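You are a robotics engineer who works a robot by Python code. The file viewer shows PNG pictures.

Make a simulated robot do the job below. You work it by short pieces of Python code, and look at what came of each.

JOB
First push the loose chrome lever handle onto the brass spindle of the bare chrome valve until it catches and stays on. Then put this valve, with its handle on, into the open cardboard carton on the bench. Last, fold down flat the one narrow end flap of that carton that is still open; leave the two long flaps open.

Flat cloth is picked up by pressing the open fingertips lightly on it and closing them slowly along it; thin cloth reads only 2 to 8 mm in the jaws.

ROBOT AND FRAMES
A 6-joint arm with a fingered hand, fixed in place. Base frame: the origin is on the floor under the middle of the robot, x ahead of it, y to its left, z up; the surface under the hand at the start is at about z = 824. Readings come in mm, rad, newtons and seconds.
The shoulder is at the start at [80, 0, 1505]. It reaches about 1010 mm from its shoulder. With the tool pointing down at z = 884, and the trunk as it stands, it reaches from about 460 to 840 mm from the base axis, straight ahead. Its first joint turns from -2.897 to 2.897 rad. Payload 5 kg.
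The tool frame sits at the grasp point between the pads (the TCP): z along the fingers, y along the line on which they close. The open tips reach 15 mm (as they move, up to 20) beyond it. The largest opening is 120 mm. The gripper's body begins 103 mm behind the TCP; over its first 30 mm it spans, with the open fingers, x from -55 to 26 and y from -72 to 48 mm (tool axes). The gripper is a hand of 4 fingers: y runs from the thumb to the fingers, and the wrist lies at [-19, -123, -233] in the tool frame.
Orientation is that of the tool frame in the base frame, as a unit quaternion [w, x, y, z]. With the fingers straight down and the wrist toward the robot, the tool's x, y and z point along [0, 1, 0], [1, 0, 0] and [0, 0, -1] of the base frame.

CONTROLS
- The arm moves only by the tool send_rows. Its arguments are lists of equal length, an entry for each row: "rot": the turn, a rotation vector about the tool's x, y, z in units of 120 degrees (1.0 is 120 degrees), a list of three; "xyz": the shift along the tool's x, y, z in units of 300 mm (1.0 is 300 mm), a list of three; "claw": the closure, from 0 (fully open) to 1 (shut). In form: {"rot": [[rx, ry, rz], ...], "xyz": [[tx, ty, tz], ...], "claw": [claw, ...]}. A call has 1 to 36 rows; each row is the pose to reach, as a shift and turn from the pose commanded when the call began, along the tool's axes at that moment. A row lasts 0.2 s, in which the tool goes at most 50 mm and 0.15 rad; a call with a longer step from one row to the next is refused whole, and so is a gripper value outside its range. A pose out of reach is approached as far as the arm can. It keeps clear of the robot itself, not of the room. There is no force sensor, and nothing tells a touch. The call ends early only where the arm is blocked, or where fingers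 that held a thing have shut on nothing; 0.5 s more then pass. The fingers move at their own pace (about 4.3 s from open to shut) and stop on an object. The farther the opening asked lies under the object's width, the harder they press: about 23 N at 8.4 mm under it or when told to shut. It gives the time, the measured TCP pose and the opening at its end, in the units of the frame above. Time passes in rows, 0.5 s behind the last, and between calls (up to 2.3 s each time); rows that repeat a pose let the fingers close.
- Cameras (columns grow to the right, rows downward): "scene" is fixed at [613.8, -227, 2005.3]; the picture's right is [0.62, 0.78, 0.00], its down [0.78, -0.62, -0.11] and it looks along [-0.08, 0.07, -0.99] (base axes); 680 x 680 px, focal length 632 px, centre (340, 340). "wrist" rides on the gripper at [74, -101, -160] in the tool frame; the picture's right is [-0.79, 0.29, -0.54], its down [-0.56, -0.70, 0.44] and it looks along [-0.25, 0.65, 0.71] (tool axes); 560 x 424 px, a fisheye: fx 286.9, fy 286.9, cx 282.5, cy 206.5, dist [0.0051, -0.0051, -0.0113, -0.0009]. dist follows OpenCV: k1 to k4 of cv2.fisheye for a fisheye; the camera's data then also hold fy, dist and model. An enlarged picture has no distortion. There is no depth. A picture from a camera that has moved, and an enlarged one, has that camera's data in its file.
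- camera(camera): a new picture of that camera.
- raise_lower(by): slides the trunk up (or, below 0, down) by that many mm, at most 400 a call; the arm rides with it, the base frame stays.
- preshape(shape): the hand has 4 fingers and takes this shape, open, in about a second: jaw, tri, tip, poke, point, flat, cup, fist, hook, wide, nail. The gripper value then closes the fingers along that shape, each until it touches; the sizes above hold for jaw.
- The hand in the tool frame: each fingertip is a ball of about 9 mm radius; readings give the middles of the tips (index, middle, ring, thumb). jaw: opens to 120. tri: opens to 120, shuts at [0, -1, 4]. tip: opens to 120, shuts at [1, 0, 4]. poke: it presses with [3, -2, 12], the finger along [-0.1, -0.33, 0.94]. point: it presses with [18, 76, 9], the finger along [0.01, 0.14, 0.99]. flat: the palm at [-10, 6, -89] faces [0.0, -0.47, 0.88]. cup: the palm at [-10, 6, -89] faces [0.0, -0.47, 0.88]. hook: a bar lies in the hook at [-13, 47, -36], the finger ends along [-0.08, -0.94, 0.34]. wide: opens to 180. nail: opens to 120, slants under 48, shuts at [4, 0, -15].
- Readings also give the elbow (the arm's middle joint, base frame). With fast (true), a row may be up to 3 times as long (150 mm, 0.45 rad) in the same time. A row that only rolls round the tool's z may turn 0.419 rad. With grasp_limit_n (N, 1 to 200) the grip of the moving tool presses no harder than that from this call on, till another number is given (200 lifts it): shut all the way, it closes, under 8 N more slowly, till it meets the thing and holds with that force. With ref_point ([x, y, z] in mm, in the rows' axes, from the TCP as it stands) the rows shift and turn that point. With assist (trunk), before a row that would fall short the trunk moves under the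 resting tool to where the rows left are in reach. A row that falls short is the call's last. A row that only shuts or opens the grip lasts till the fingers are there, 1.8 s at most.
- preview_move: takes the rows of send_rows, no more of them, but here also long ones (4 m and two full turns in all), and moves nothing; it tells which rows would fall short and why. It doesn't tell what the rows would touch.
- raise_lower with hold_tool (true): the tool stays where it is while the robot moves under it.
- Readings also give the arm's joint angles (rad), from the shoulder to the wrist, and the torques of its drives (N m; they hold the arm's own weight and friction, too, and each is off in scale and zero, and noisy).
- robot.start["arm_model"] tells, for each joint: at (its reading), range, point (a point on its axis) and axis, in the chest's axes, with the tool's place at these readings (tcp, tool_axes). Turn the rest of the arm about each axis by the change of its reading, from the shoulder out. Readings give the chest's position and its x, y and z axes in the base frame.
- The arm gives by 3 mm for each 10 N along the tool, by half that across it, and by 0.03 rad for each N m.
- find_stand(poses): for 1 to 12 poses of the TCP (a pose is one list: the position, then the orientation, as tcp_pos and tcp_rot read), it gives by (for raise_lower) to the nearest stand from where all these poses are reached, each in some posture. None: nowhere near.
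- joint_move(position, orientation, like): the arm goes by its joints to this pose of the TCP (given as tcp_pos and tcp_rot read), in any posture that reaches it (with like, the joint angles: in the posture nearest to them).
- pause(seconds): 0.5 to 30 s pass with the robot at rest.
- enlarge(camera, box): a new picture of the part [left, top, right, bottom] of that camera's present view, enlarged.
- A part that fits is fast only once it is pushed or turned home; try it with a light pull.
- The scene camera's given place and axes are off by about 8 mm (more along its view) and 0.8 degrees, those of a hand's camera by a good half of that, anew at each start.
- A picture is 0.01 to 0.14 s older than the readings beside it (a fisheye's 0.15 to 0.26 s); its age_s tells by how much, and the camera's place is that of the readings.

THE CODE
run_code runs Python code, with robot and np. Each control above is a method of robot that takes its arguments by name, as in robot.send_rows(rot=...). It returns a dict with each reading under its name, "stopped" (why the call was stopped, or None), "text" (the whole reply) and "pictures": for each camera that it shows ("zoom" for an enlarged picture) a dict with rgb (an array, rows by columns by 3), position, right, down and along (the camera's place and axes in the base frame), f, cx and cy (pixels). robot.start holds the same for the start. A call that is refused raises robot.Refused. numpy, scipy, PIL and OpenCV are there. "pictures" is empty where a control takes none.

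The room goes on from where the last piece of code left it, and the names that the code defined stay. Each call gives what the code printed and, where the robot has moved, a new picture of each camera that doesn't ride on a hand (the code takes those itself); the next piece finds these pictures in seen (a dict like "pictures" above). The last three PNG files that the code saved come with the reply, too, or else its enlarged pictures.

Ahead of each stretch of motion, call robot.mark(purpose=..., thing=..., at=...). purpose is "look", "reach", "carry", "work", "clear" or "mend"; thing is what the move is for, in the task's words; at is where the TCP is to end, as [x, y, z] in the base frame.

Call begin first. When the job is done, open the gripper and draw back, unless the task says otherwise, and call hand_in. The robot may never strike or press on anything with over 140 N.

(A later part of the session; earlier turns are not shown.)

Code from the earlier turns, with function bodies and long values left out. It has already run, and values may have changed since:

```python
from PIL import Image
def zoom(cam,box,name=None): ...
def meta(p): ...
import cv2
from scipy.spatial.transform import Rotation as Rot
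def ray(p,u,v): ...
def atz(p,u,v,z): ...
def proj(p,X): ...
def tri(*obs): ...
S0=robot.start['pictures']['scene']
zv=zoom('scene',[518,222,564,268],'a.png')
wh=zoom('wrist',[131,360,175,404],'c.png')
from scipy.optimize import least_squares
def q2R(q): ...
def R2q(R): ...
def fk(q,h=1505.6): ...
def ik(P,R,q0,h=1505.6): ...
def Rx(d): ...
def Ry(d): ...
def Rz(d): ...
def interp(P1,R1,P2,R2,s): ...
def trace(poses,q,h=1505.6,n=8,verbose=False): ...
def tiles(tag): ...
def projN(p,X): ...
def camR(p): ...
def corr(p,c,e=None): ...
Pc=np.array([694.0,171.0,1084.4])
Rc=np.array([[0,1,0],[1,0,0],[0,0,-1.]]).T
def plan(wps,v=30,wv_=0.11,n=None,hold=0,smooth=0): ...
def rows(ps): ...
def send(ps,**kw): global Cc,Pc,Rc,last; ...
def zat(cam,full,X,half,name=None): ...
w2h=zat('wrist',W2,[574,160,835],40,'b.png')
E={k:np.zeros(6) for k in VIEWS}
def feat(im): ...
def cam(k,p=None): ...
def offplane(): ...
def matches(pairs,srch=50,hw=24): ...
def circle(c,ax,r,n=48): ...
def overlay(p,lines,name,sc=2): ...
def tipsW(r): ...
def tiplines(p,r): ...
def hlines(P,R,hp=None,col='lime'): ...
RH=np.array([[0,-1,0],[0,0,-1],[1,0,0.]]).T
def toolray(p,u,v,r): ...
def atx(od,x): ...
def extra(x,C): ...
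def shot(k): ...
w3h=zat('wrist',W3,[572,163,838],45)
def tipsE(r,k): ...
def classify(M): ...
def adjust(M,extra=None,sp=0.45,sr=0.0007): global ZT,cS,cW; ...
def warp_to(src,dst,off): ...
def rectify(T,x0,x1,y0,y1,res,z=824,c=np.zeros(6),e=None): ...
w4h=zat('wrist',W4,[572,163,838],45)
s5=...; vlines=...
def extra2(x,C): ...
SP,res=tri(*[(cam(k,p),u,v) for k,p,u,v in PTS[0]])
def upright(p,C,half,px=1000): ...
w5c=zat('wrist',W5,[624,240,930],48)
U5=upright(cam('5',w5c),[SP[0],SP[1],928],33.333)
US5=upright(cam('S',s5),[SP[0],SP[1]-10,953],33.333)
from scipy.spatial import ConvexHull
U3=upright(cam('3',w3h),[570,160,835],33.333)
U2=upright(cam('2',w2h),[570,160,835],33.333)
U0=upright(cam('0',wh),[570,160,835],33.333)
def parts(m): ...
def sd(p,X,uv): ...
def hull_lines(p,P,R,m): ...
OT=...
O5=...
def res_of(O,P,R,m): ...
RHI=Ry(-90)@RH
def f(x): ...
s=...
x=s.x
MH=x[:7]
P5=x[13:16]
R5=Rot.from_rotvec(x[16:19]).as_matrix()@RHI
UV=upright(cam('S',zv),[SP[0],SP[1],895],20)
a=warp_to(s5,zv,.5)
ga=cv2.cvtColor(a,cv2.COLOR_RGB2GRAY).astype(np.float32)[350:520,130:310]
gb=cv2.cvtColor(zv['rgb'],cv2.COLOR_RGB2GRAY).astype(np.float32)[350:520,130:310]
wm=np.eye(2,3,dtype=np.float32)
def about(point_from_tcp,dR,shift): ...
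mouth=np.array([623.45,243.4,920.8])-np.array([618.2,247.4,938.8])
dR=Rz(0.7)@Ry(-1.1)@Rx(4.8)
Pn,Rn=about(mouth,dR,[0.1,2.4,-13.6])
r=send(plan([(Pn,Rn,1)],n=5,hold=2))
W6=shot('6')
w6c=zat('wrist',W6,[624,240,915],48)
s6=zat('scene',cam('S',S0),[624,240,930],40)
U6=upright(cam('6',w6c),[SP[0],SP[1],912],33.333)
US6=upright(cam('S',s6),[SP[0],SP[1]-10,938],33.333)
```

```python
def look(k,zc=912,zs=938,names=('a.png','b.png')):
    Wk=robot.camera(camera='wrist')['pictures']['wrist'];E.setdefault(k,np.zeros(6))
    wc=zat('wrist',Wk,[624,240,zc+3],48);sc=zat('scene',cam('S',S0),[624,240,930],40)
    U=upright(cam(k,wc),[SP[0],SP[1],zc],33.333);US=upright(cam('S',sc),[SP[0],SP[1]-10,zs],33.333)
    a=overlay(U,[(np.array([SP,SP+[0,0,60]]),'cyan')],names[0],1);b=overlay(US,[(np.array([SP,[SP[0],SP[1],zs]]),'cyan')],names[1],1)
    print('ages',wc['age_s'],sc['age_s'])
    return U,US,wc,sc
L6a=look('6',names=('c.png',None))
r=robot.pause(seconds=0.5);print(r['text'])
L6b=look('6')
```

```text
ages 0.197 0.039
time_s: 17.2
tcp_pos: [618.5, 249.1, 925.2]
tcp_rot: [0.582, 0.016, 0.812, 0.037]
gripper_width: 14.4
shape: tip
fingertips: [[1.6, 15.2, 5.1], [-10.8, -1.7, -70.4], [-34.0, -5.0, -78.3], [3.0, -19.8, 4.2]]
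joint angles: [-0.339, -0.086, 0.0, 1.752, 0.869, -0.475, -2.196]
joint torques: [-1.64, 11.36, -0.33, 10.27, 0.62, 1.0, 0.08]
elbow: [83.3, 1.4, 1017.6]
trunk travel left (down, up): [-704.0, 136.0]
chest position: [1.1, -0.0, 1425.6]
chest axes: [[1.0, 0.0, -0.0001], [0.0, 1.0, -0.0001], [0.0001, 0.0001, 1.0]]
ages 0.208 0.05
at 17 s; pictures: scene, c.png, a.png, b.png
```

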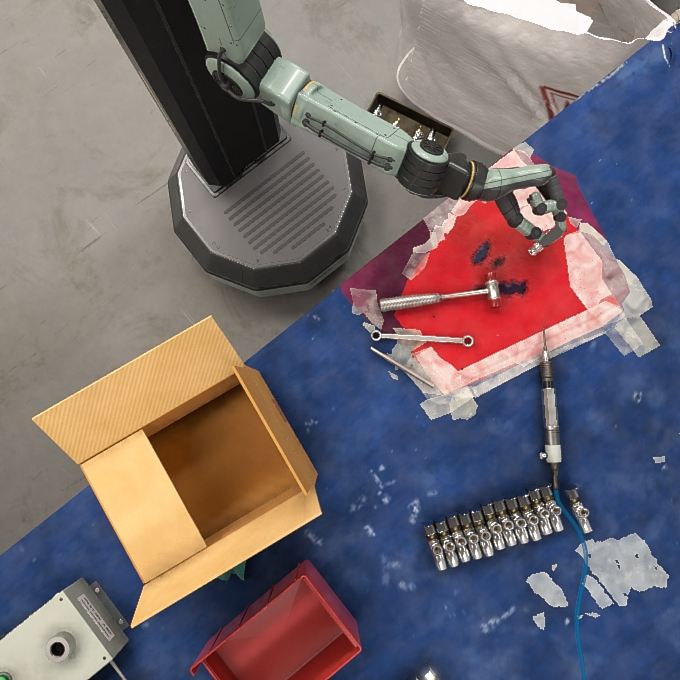

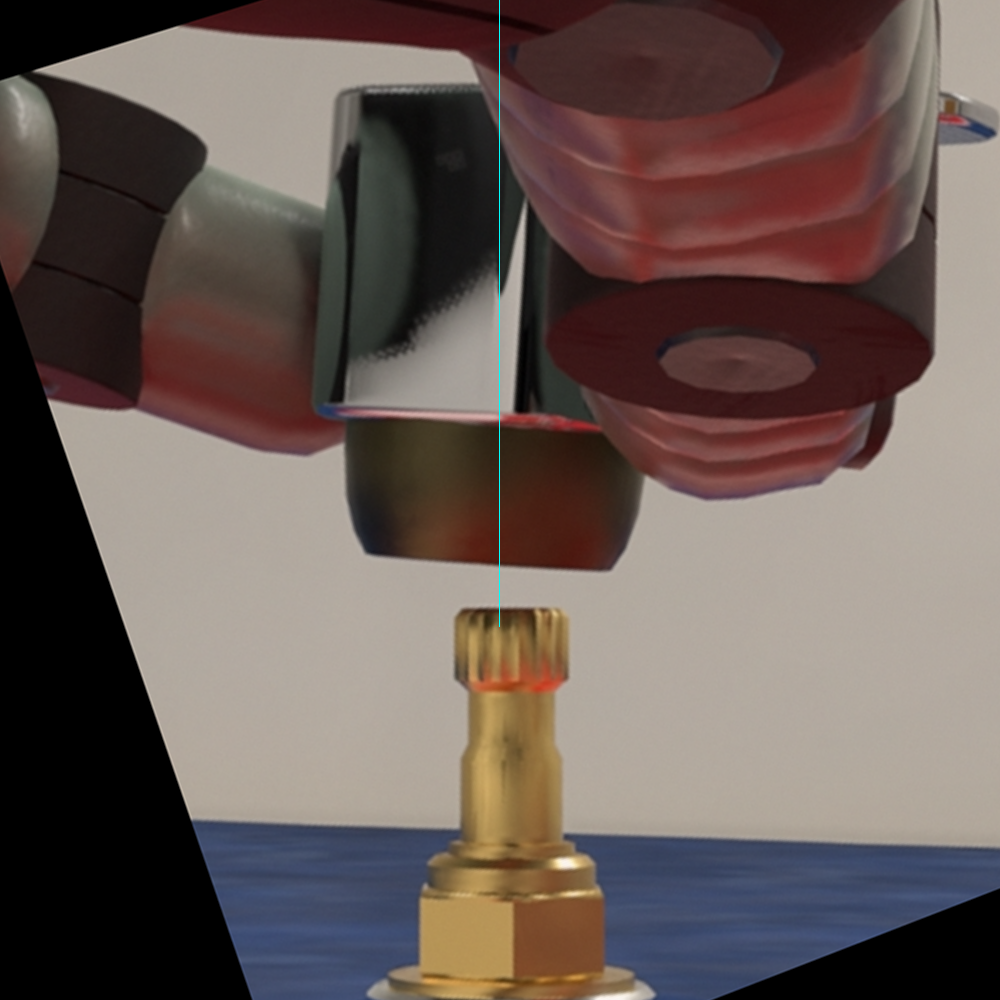

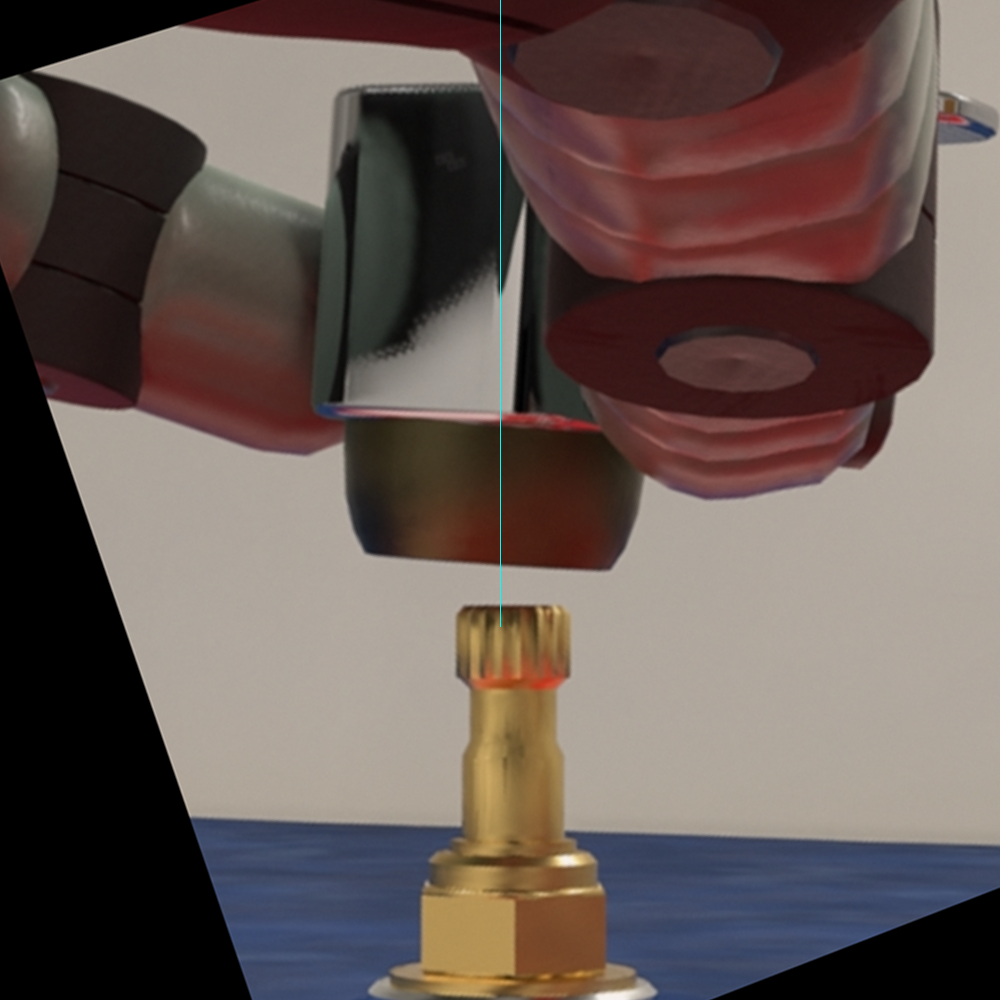

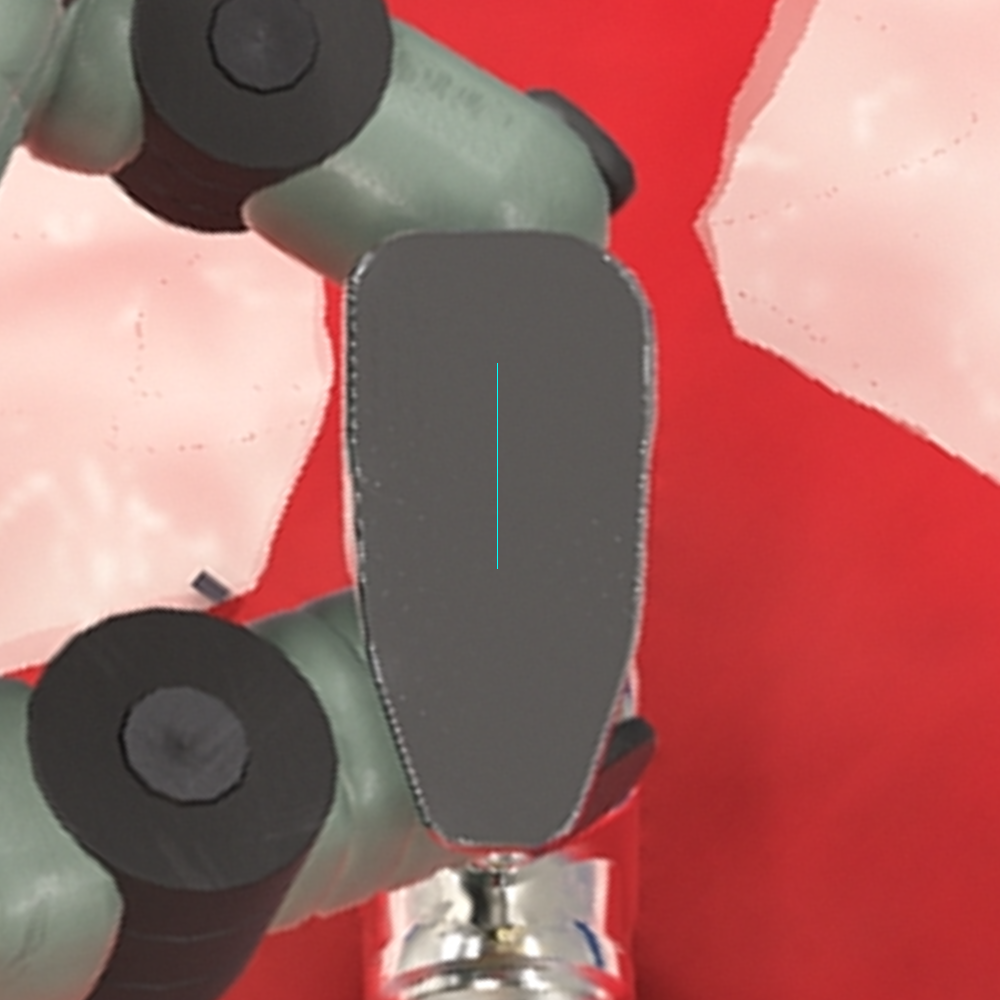

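```python
from scipy.ndimage import map_coordinates
def edge(U,p0,p1):
    """first departure from the background colour going from p0 to p1 (half-height)"""
    p0=np.array(p0,float);p1=np.array(p1,float);n=int(np.linalg.norm(p1-p0)*2)
    P=p0+np.linspace(0,1,n)[:,None]*(p1-p0)
    c=np.stack([map_coordinates(U['rgb'][...,i].astype(float),[P[:,1]-.5,P[:,0]-.5],order=1) for i in range(3)],1)
    d=np.linalg.norm(c-c[:8].mean(0),axis=1);i=np.argmax(d>25);top=d[i:i+16].max();j=np.argmax(d>top/2)
    return P[j]
def fitline(pts,swap=False):
    pts=np.array(pts);a,b=(pts[:,1],pts[:,0]) if swap else (pts[:,0],pts[:,1])
    k=np.polyfit(a,b,1);return k,np.degrees(np.arctan(k[0])).round(2),np.std(b-np.polyval(k,a)).round(2)
U6=L6b[0]
for nm,U,xs,yb,ys,xl in (('5',U5,range(430,646,12),650,range(185,262,6),290),('6',U6,range(382,598,12),595,range(112,196,6),300)):
    pts=[edge(U,(x,yb),(x,yb-80)) for x in xs];print(nm,'mouth',fitline(pts),np.array(pts)[:,1].round(1))
    pts=[edge(U,(xl,y),(xl+60,y)) for y in ys];print(nm,'hub left',fitline(pts,True))
for nm,U,ys in (('5',U5,range(530,600,10)),('6',U6,range(490,556,10))):
    print(nm,[(y,edge(U,(330,y),(450,y))[0].round(1),edge(U,(700 if nm=='5' else 665,y),(580,y))[0].round(1)) for y in ys])
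a=warp_to(w5c,L6b[2],.5);b=L6b[2]['rgb']
Image.fromarray(np.hstack([a,b])).resize((1680,840),Image.LANCZOS).save('a.png')
Image.fromarray(np.dstack([a[...,1],b[...,1],b[...,1]])).resize((1120,1120),Image.LANCZOS).save('b.png')
```

```text
5 mouth (array([ -0.073, 648.813]), np.float64(-4.16), np.float64(0.57)) [616.3 615.8 615.8 615.3 614.3 613.3 612.8 612.3 611.3 610.3 609.2 608.2
 607.2 606.2 605.2 604.2 603.2 601.7]
5 hub left (array([  0.08 , 302.948]), np.float64(4.57), np.float64(0.4))
6 mouth (array([  0.069, 529.94 ]), np.float64(3.97), np.float64(0.4)) [555.8 556.8 557.8 559.3 560.3 560.8 561.8 562.3 563.3 564.3 565.3 565.8
 566.8 567.3 568.3 568.8 569.3 569.8]
6 hub left (array([ -0.065, 340.733]), np.float64(-3.7), np.float64(0.3))
5 [(530, np.float64(334.0), np.float64(678.4)), (540, np.float64(379.7), np.float64(677.9)), (550, np.float64(381.2), np.float64(675.9)), (560, np.float64(383.2), np.float64(673.4)), (570, np.float64(386.7), np.float64(671.4)), (580, np.float64(390.8), np.float64(668.4)), (590, np.float64(394.8), np.float64(663.3))]
6 [(490, np.float64(346.1), np.float64(640.9)), (500, np.float64(347.6), np.float64(639.3)), (510, np.float64(349.6), np.float64(637.8)), (520, np.float64(351.6), np.float64(634.8)), (530, np.float64(354.6), np.float64(631.3)), (540, np.float64(359.1), np.float64(627.8)), (550, np.float64(364.1), np.float64(623.8))]
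at 17 s; pictures: a.png, b.png
```

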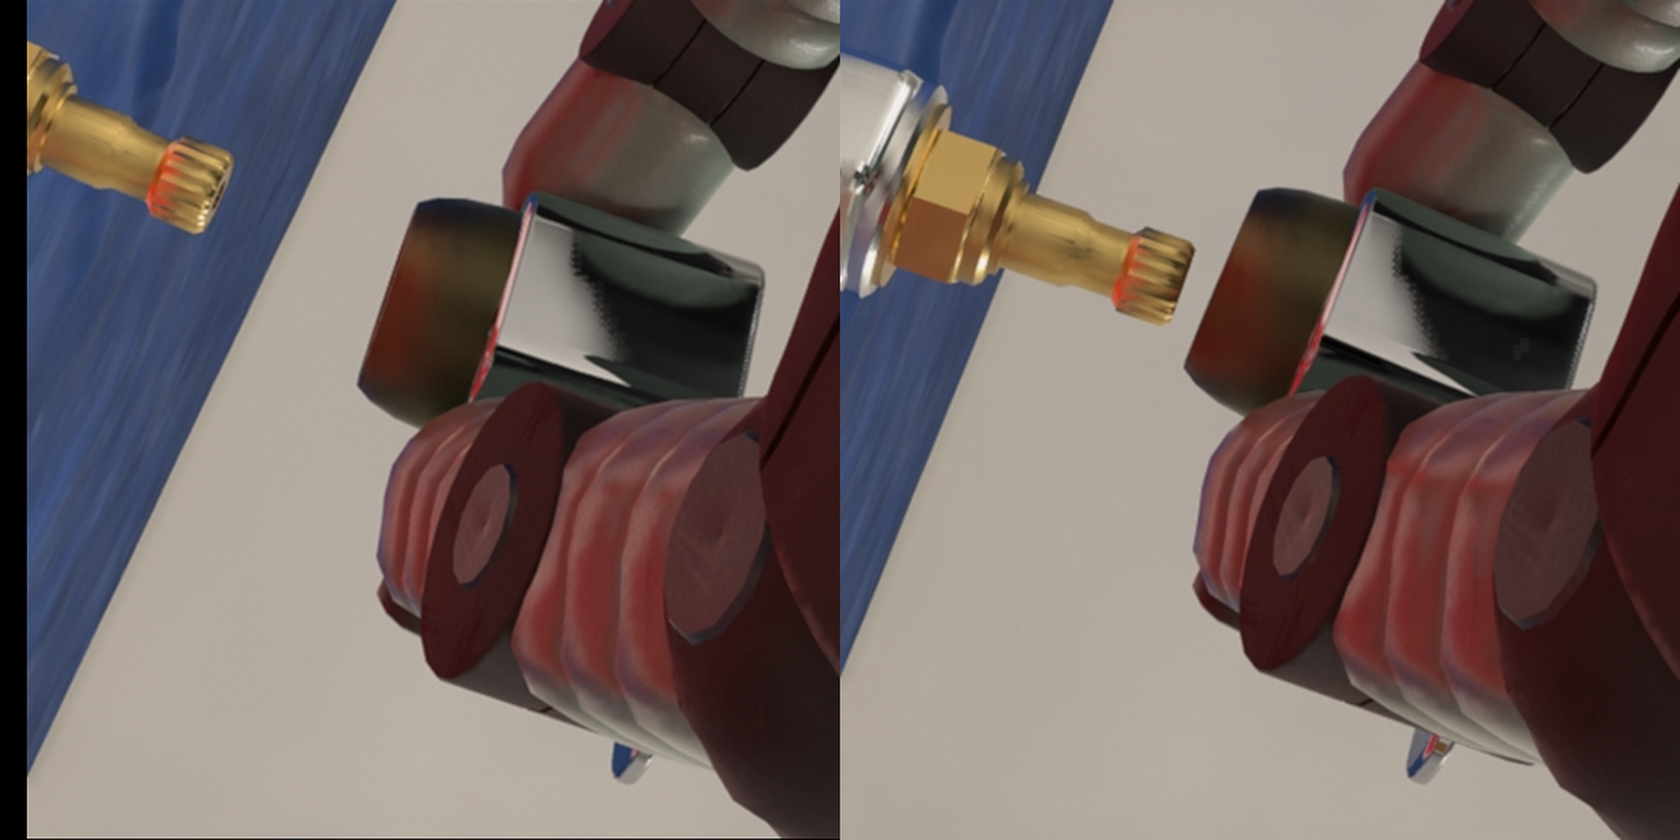

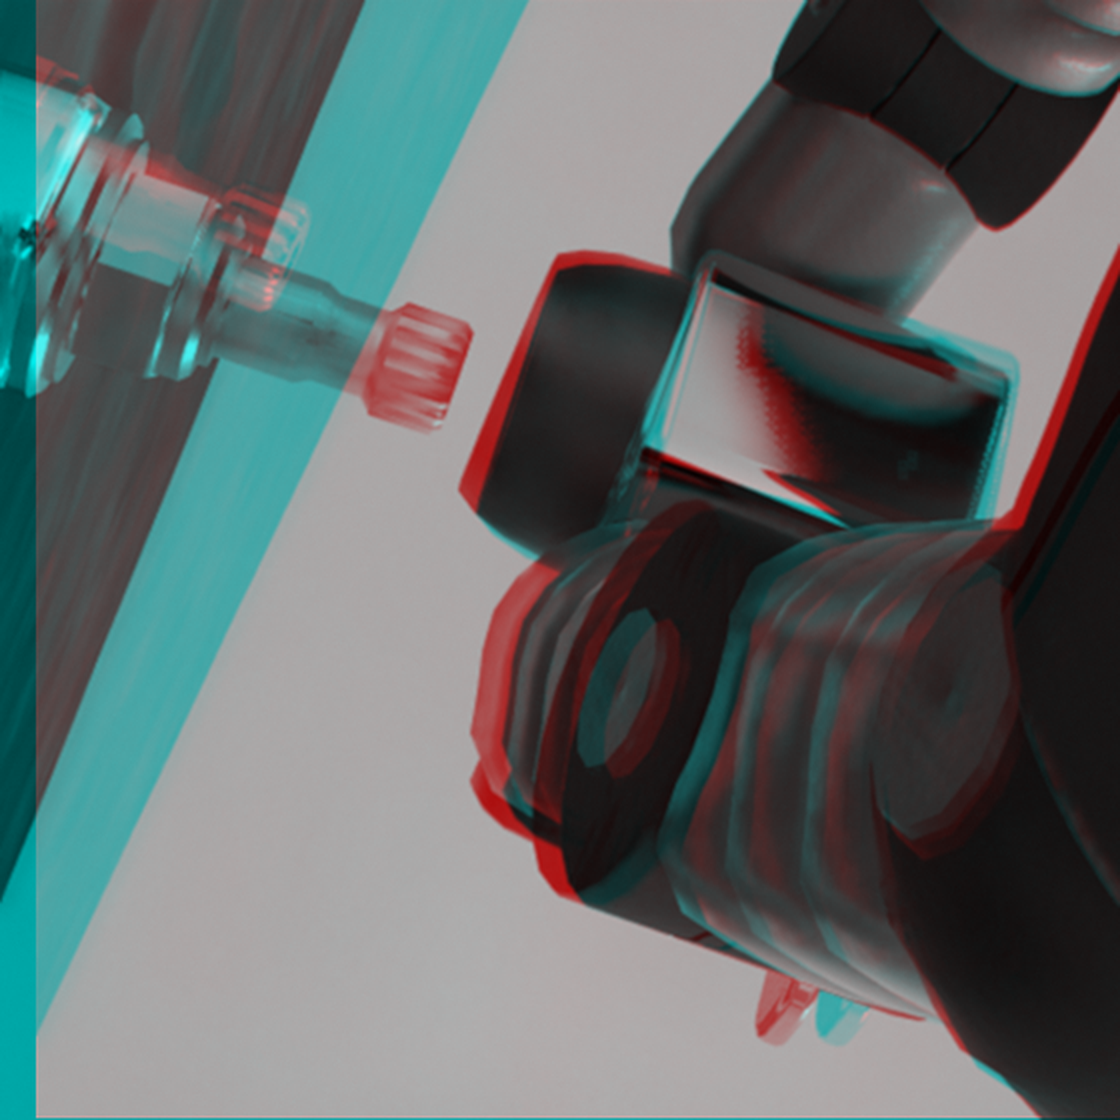

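```python
mouth=np.array([5.3,-2.0,-18.6])
Pn,Rn=about(mouth,Rx(-4.4),[-0.2,-2.05,-1.8])
r=send(plan([(Pn,Rn,1)],n=4,hold=2));r7=r
L7=look('7')
U=L7[0]
```

```text
time_s: 18.5
tcp_pos: [618.6, 248.1, 923.4]
tcp_rot: [0.581, -0.003, 0.814, 0.009]
gripper_width: 14.4
shape: tip
fingertips: [[1.6, 15.2, 5.1], [-10.8, -1.7, -70.4], [-34.0, -5.0, -78.3], [3.0, -19.8, 4.2]]
joint angles: [-0.354, -0.084, 0.0, 1.768, 0.737, -0.497, -2.121]
joint torques: [-1.39, 10.71, -0.37, 9.86, 0.61, 1.1, 0.11]
elbow: [86.1, -0.7, 1016.8]
joints allow a turn about the tool's z of: [0.349, -2.443]
trunk travel left (down, up): [-704.0, 136.0]
chest position: [1.1, -0.0, 1425.6]
chest axes: [[1.0, 0.0, 0.0], [0.0, 1.0, 0.0], [0.0, 0.0, 1.0]]
stopped None
cmd [617.8 247.8 924.6] err [ 0.8  0.3 -1.2] rot err deg [0.24 0.01 0.09]
ages 0.202 0.043
at 19 s; pictures: scene, a.png, b.png
```

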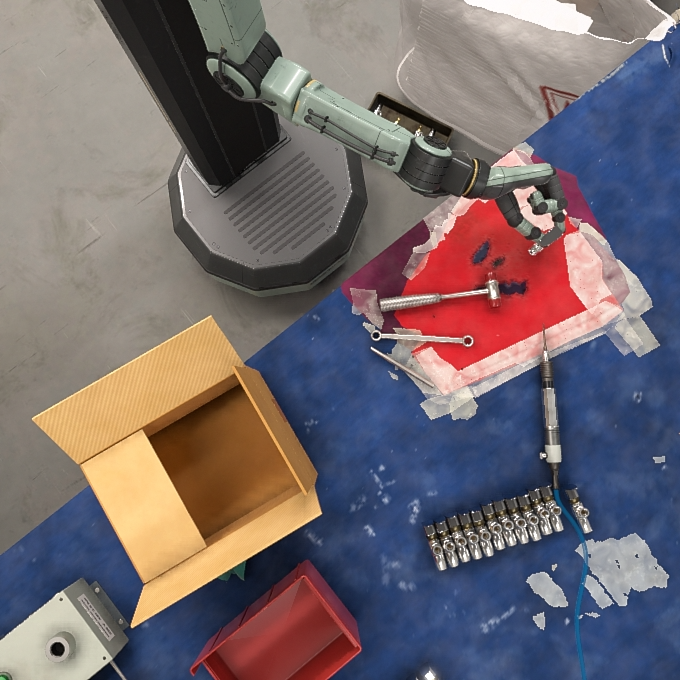

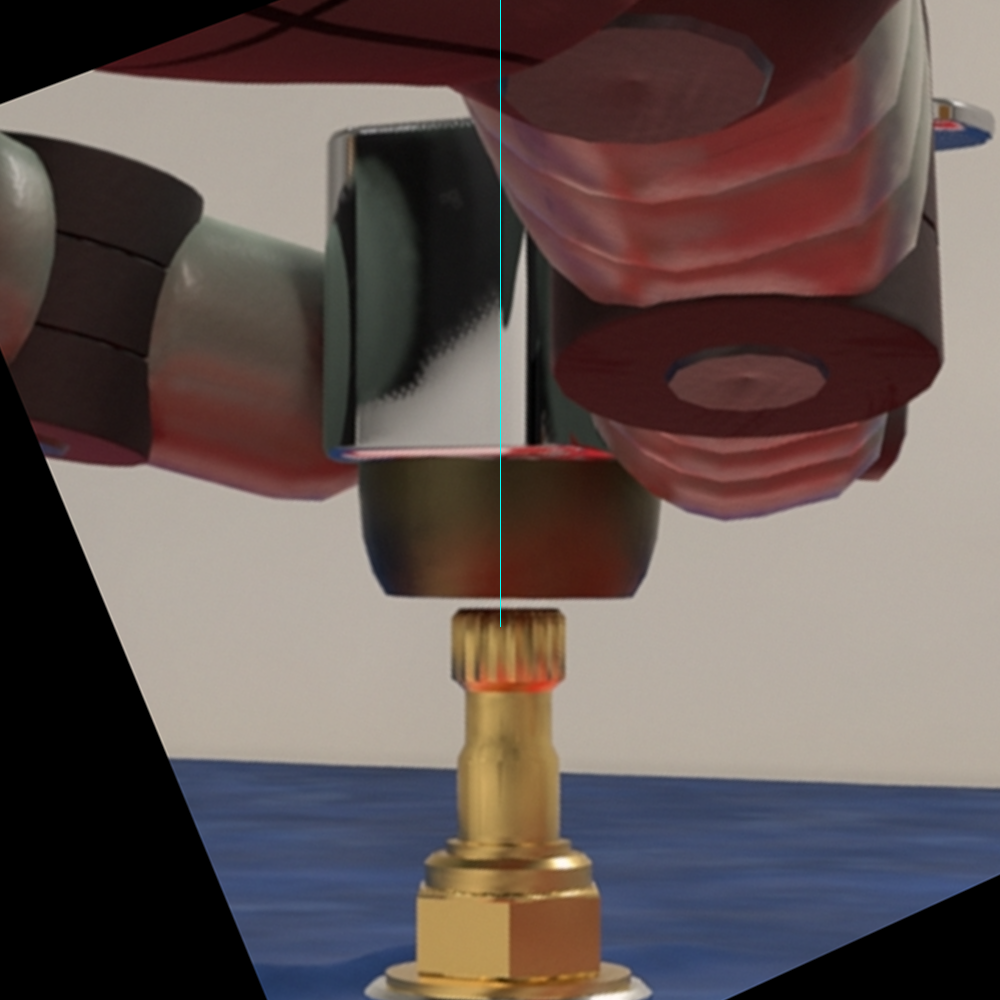

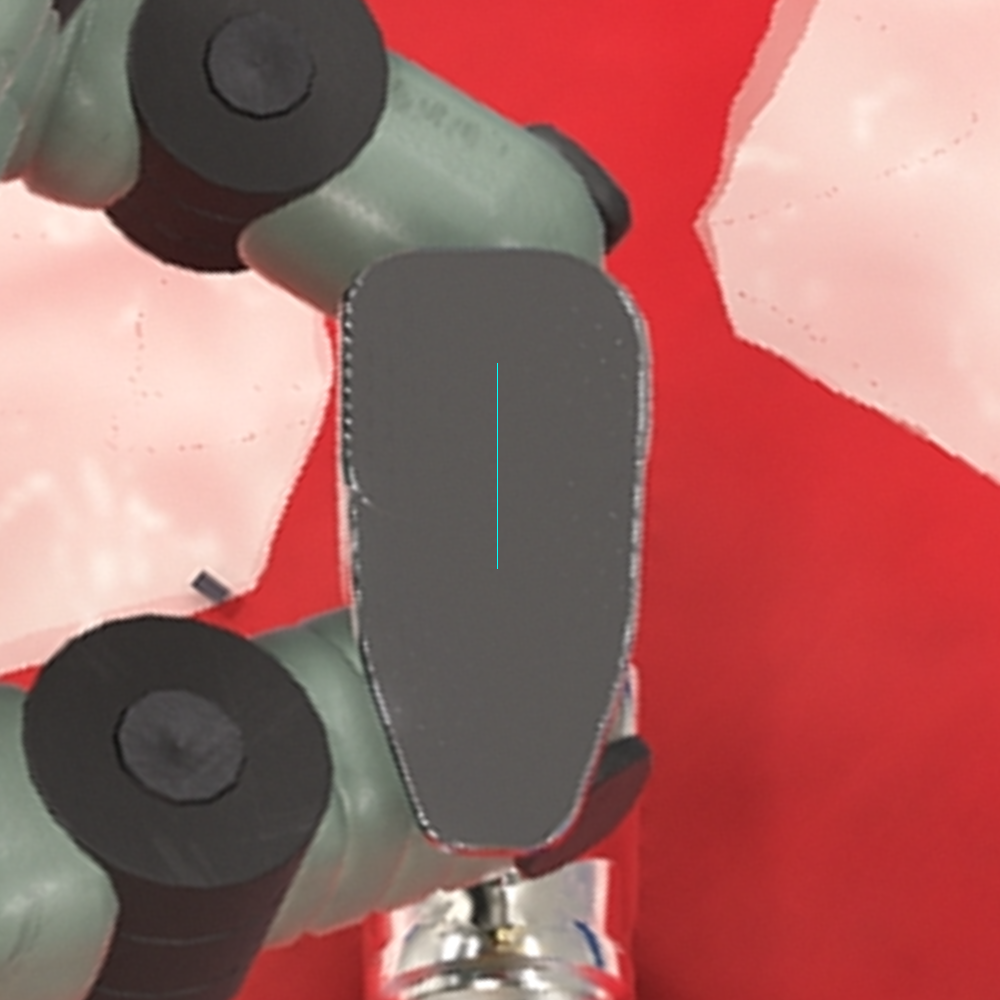

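```python
robot.mark(purpose='work',thing='push the chrome lever handle onto the brass spindle',at=[618,248,898])
Z0=Pc[2]
r=send(plan([(Pc+[0.2,0.2,-12],Rc,1)],n=7));r8=r
def look2(k,zc=885,half=50):
    Wk=robot.camera(camera='wrist')['pictures']['wrist'];E.setdefault(k,np.zeros(6))
    wc=zat('wrist',Wk,[624,240,zc],int(half*1.45));U=upright(cam(k,wc),[SP[0],SP[1],zc],half)
    overlay(U,vlines(SP),'c.png',1);return U
L8=look('8',zc=902,zs=923);look2('8',872);
```

```text
time_s: 20.4
tcp_pos: [617.6, 248.2, 913.0]
tcp_rot: [0.581, -0.003, 0.814, 0.009]
gripper_width: 14.9
shape: tip
fingertips: [[1.6, 15.2, 5.1], [-10.8, -1.7, -70.4], [-34.0, -5.0, -78.3], [1.2, -20.4, 2.9]]
joint angles: [-0.356, -0.08, 0.0, 1.733, 0.775, -0.471, -2.166]
joint torques: [-0.82, 10.56, 0.02, 9.02, 0.63, 0.67, 0.19]
elbow: [86.1, -0.7, 1016.8]
joints allow a turn about the tool's z of: [0.175, -2.443]
trunk travel left (down, up): [-704.0, 136.0]
chest position: [0.7, -0.2, 1425.6]
chest axes: [[1.0, 0.0, 0.0003], [0.0, 1.0, 0.0001], [-0.0003, -0.0001, 1.0]]
stopped None
cmd [618.  248.  912.6] err [-0.4  0.2  0.4] rot err deg [0.24 0.01 0.09]
ages 0.223 0.031
at 20 s; pictures: scene, a.png, b.png, c.png
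```

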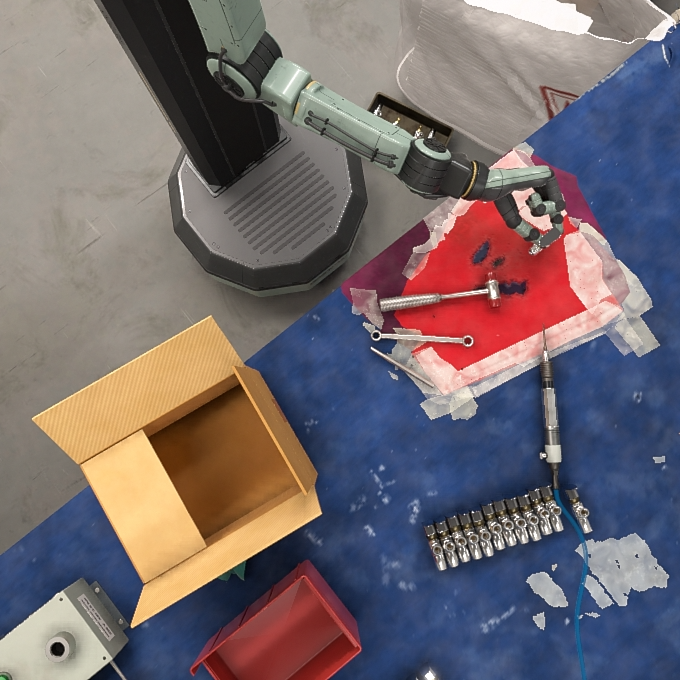

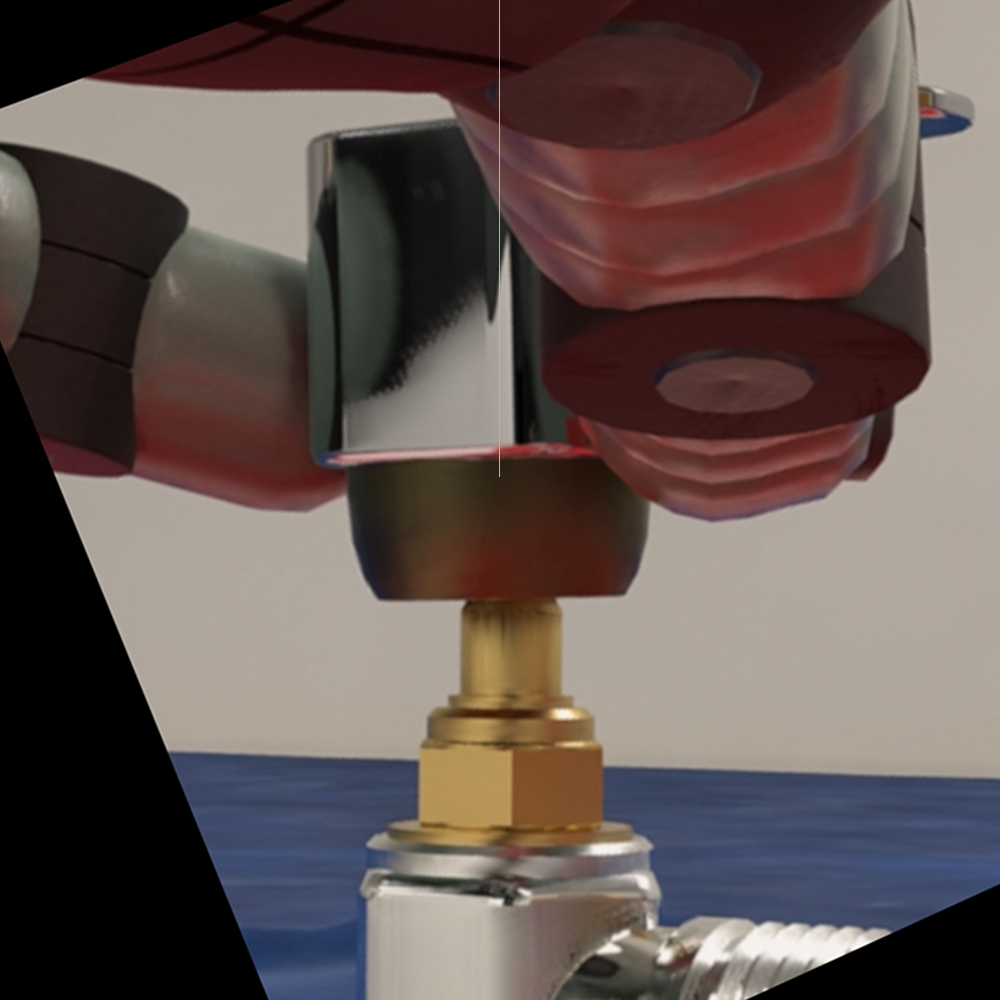

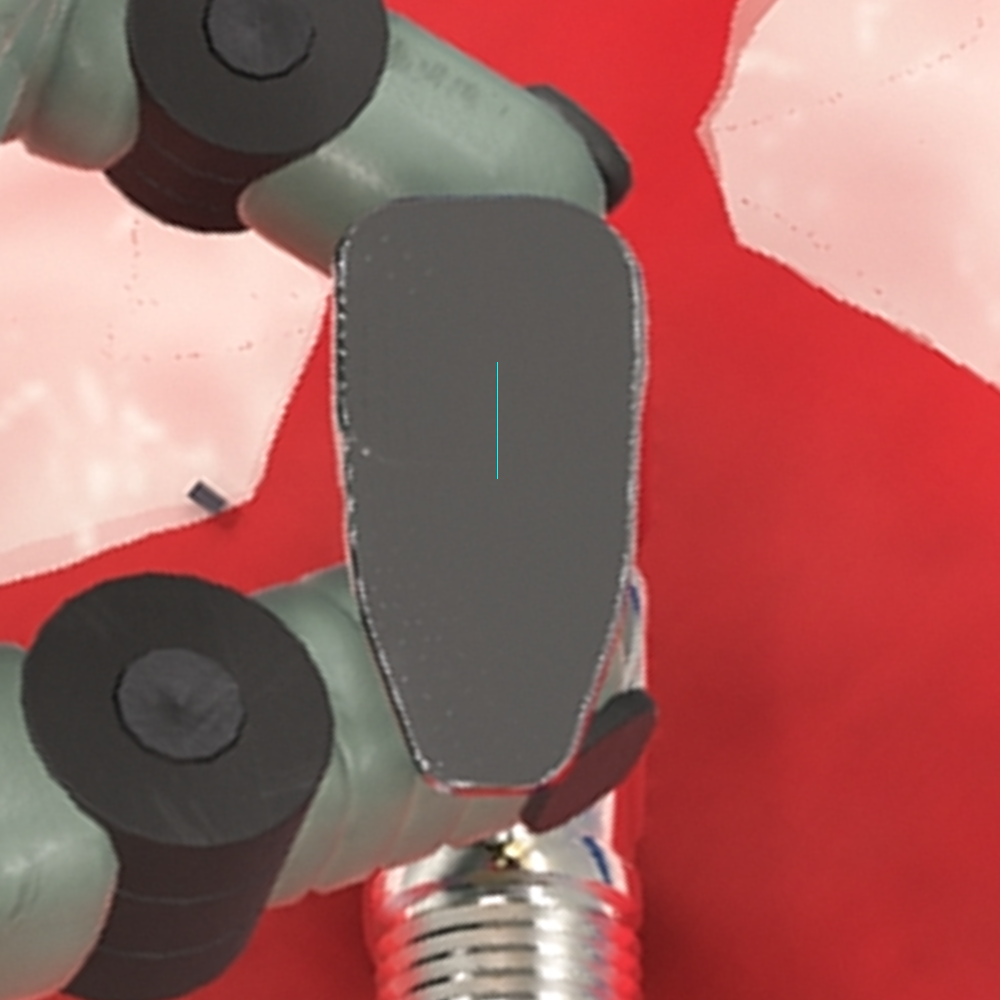

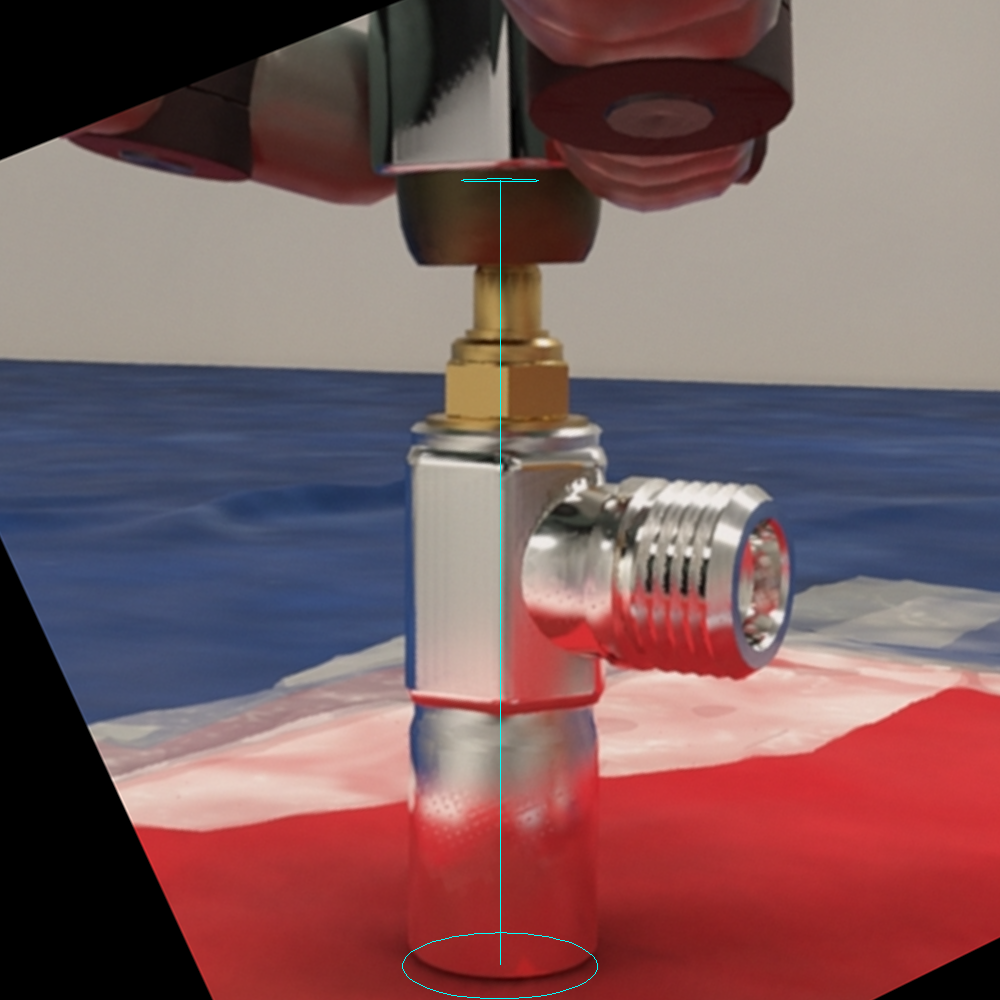

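```python
s8=L8[3];s7=L7[3]
for nm,s_ in (('7',s7),('8',s8)):
    a=warp_to(s_,zv,.5)
    ga=cv2.cvtColor(a,cv2.COLOR_RGB2GRAY).astype(np.float32)[350:520,130:310]
    wm=np.eye(2,3,dtype=np.float32);cc,wm=cv2.findTransformECC(gb,ga,wm,cv2.MOTION_TRANSLATION)
    c=cam('S',zv);print(nm,'outlet shift',atz(c,220+wm[0,2],430+wm[1,2],868)-atz(c,220,430,868),cc)
for nm,L,xs,yb,ys,xl in (('7',L7,list(range(395,446,10))+list(range(575,630,10)),630,range(150,235,6),295),('8',L8,list(range(388,452,10))+list(range(572,622,10)),630,range(160,245,6),280)):
    U=L[0];print(nm,U['position'],U['right'])
    pts=[edge(U,(x,yb),(x,yb-80)) for x in xs];print(nm,'mouth',fitline(pts),np.array(pts)[:,1].round(1))
    pts=[edge(U,(xl,y),(xl+60,y)) for y in ys];print(nm,'hub left',fitline(pts,True))
    print('cup mid',[(y,round((edge(U,(320,y),(450,y))[0]+edge(U,(690,y),(580,y))[0])/2,1)) for y in range(535,595,10)])
    print('spindle mid',[(y,round((edge(U,(400,y),(500,y))[0]+edge(U,(620,y),(520,y))[0])/2,1)) for y in range(625,745,15)])
    print('lever top',[edge(U,(x,60),(x,130)).round(1) for x in ((950,965) if nm=='7' else (932,947))],'hub top',[edge(U,(x,100),(x,160)).round(1) for x in ((370,400,440) if nm=='7' else (350,380,420))])
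# the same features while it lay flat on the mat, seen as if the world had been turned with the hand
p=dict(cam('4',w4h));Q=Ry(-90);c4=np.array([553.6,164.4,834.9])
p['position']=Q@(p['position']-c4)+[SP[0],SP[1],905.6]
for k in('right','down','along'): p[k]=Q@p[k]
U4=upright(p,[SP[0],SP[1],912],33.333);print(U4['position']);overlay(U4,[(np.array([SP,SP+[0,0,60]]),'cyan')],'a.png',1)
A=upright(cam('S',s7),[SP[0],SP[1]-8,900],50);B=upright(cam('S',s8),[SP[0],SP[1]-8,900],50)
Image.fromarray(np.dstack([A['rgb'][...,1],B['rgb'][...,1],B['rgb'][...,1]])).save('b.png')
```

```text
7 outlet shift [-0.026 -0.019  0.   ] 0.8880295713666576
8 outlet shift [ 0.373 -0.086  0.   ] 0.8234394282837678
7 [445.521 144.741 906.433] [ 0.494 -0.869  0.   ]
7 mouth (array([  0.007, 593.881]), np.float64(0.42), np.float64(0.46)) [595.8 596.3 597.3 597.3 597.3 597.8 598.3 598.3 598.3 598.3 598.3 597.8]
7 hub left (array([ -0.001, 327.879]), np.float64(-0.05), np.float64(0.31))
cup mid [(535, np.float64(509.8)), (545, np.float64(510.0)), (555, np.float64(509.8)), (565, np.float64(510.0)), (575, np.float64(510.5)), (585, np.float64(510.3))]
spindle mid [(625, np.float64(508.5)), (640, np.float64(508.2)), (655, np.float64(508.5)), (670, np.float64(508.5)), (685, np.float64(508.0)), (700, np.float64(508.2)), (715, np.float64(508.5)), (730, np.float64(508.2))]
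lever top [array([950. , 101.8]), array([965. , 107.8])] hub top [array([370. , 125.2]), array([400. , 123.2]), array([440. , 120.2])]
8 [445.023 145.44  895.732] [ 0.491 -0.871  0.   ]
8 mouth (array([ -0.022, 609.527]), np.float64(-1.27), np.float64(0.3)) [600.3 600.3 600.8 600.3 600.3 600.3 599.8 596.8 596.8 596.3 596.3 595.8]
8 hub left (array([  0.027, 302.846]), np.float64(1.55), np.float64(0.29))
cup mid [(535, np.float64(499.7)), (545, np.float64(499.2)), (555, np.float64(499.7)), (565, np.float64(500.0)), (575, np.float64(499.7)), (585, np.float64(499.7))]
spindle mid [(625, np.float64(511.3)), (640, np.float64(511.3)), (655, np.float64(511.0)), (670, np.float64(510.8)), (685, np.float64(510.8)), (700, np.float64(510.8)), (715, np.float64(510.8)), (730, np.float64(510.5))]
lever top [array([932. ,  90.2]), array([947. ,  93.7])] hub top [array([350. , 129.2]), array([380. , 126.2]), array([420. , 122.2])]
[441.834 148.138 910.707]
at 20 s; pictures: a.png, b.png
```

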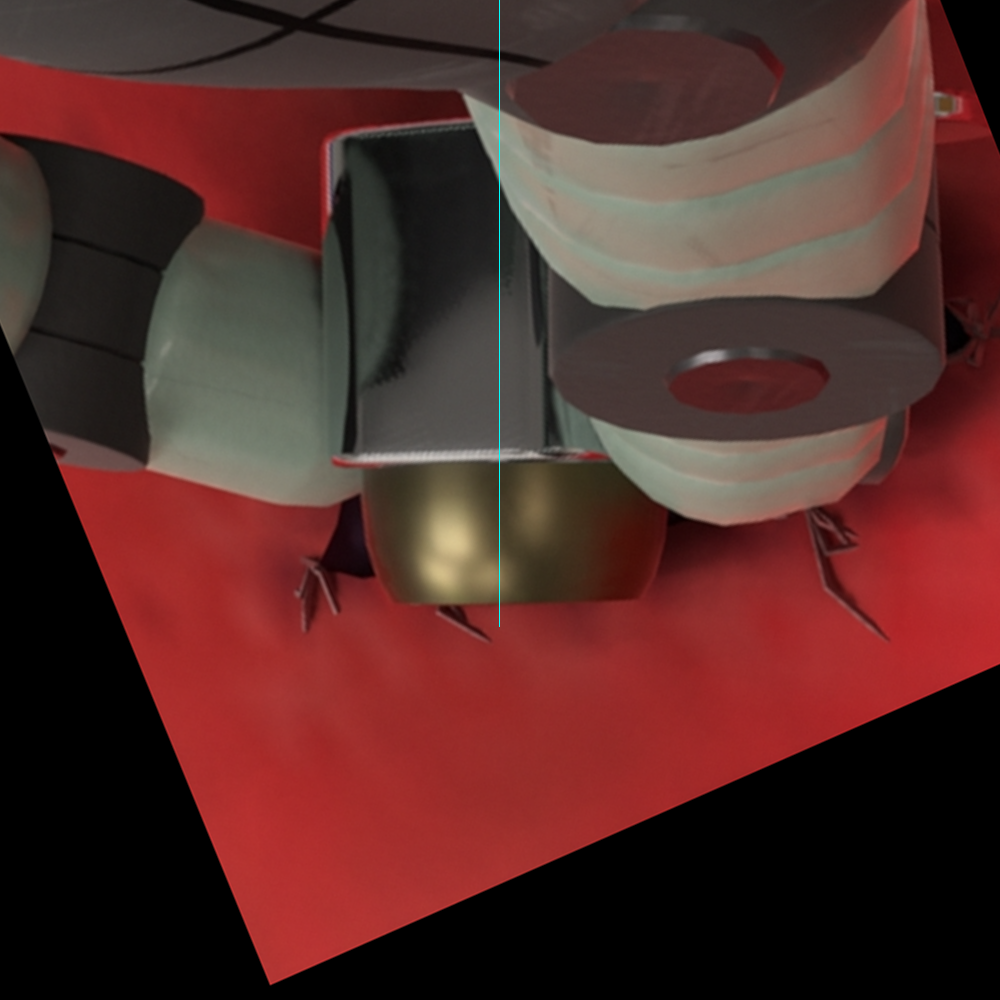

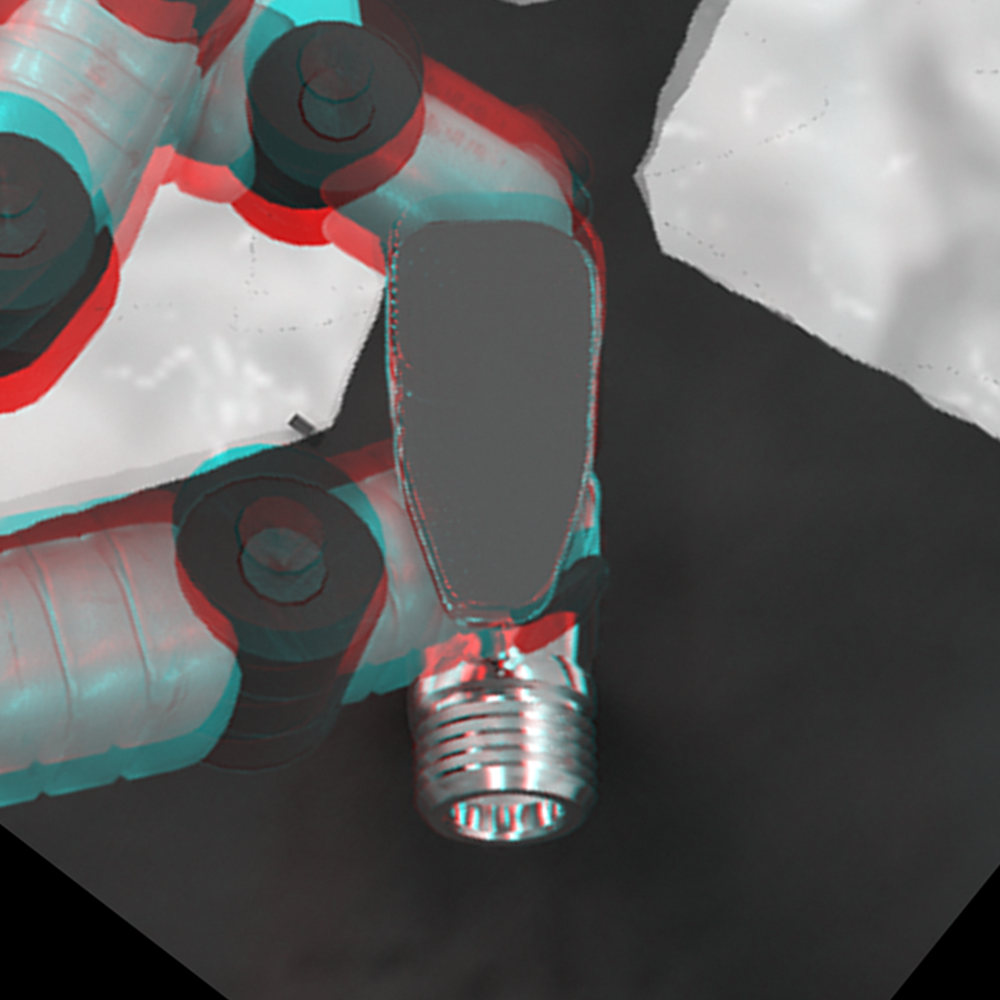

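```python
r=send(plan([(Pc+[0,-0.95,2.7],Rc,1)],n=3,hold=2));r9=r
L9=look('9',zc=902,zs=926);look2('9',872)
def measure(L,ym):
    U=L[0]
    pts=[edge(U,(x,ym+30),(x,ym-50)) for x in list(range(398,446,8))+list(range(575,622,8))];k,ang,_=fitline(pts);y0=np.polyval(k,510);print('mouth y',round(y0,1),'tilt',ang)
    print('cup mid',[round((edge(U,(320,y),(450,y))[0]+edge(U,(690,y),(580,y))[0])/2,1) for y in y0-np.array([50,35,20,10])])
    print('spindle mid',[round((edge(U,(400,y),(500,y))[0]+edge(U,(620,y),(520,y))[0])/2,1) for y in y0+np.array([20,35,50,65])])
    a=warp_to(L[3],zv,.5);ga=cv2.cvtColor(a,cv2.COLOR_RGB2GRAY).astype(np.float32)[350:520,130:310]
    wm=np.eye(2,3,dtype=np.float32);cc,wm=cv2.findTransformECC(gb,ga,wm,cv2.MOTION_TRANSLATION)
    c=cam('S',zv);print('outlet shift',atz(c,220+wm[0,2],430+wm[1,2],868)-atz(c,220,430,868),cc)
measure(L9,592)
```

```text
time_s: 21.5
tcp_pos: [617.8, 247.2, 915.6]
tcp_rot: [0.581, -0.004, 0.814, 0.008]
gripper_width: 13.6
shape: tip
fingertips: [[1.6, 15.2, 5.1], [-12.1, -2.0, -68.9], [-34.0, -5.0, -78.3], [2.0, -19.5, 3.7]]
joint angles: [-0.353, -0.082, 0.0, 1.74, 0.771, -0.478, -2.161]
joint torques: [-0.83, 11.44, 0.43, 9.95, 0.65, 1.19, -0.03]
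elbow: [86.1, -0.7, 1016.8]
joints allow a turn about the tool's z of: [0.175, -2.443]
trunk travel left (down, up): [-704.0, 136.0]
chest position: [1.1, -0.0, 1425.6]
chest axes: [[1.0, 0.0, 0.0], [0.0, 1.0, 0.0], [0.0, 0.0, 1.0]]
stopped None
cmd [618.  247.  915.3] err [-0.2  0.2  0.3] rot err deg [0.08 0.01 0.12]
ages 0.209 0.017
mouth y 564.4 tilt 0.03
cup mid [np.float64(510.8), np.float64(510.8), np.float64(510.8), np.float64(511.3)]
spindle mid [np.float64(505.0), np.float64(505.0), np.float64(505.0), np.float64(505.0)]
outlet shift [ 0.001 -0.022  0.   ] 0.837435212793366
at 22 s; pictures: scene, a.png, b.png, c.png
```

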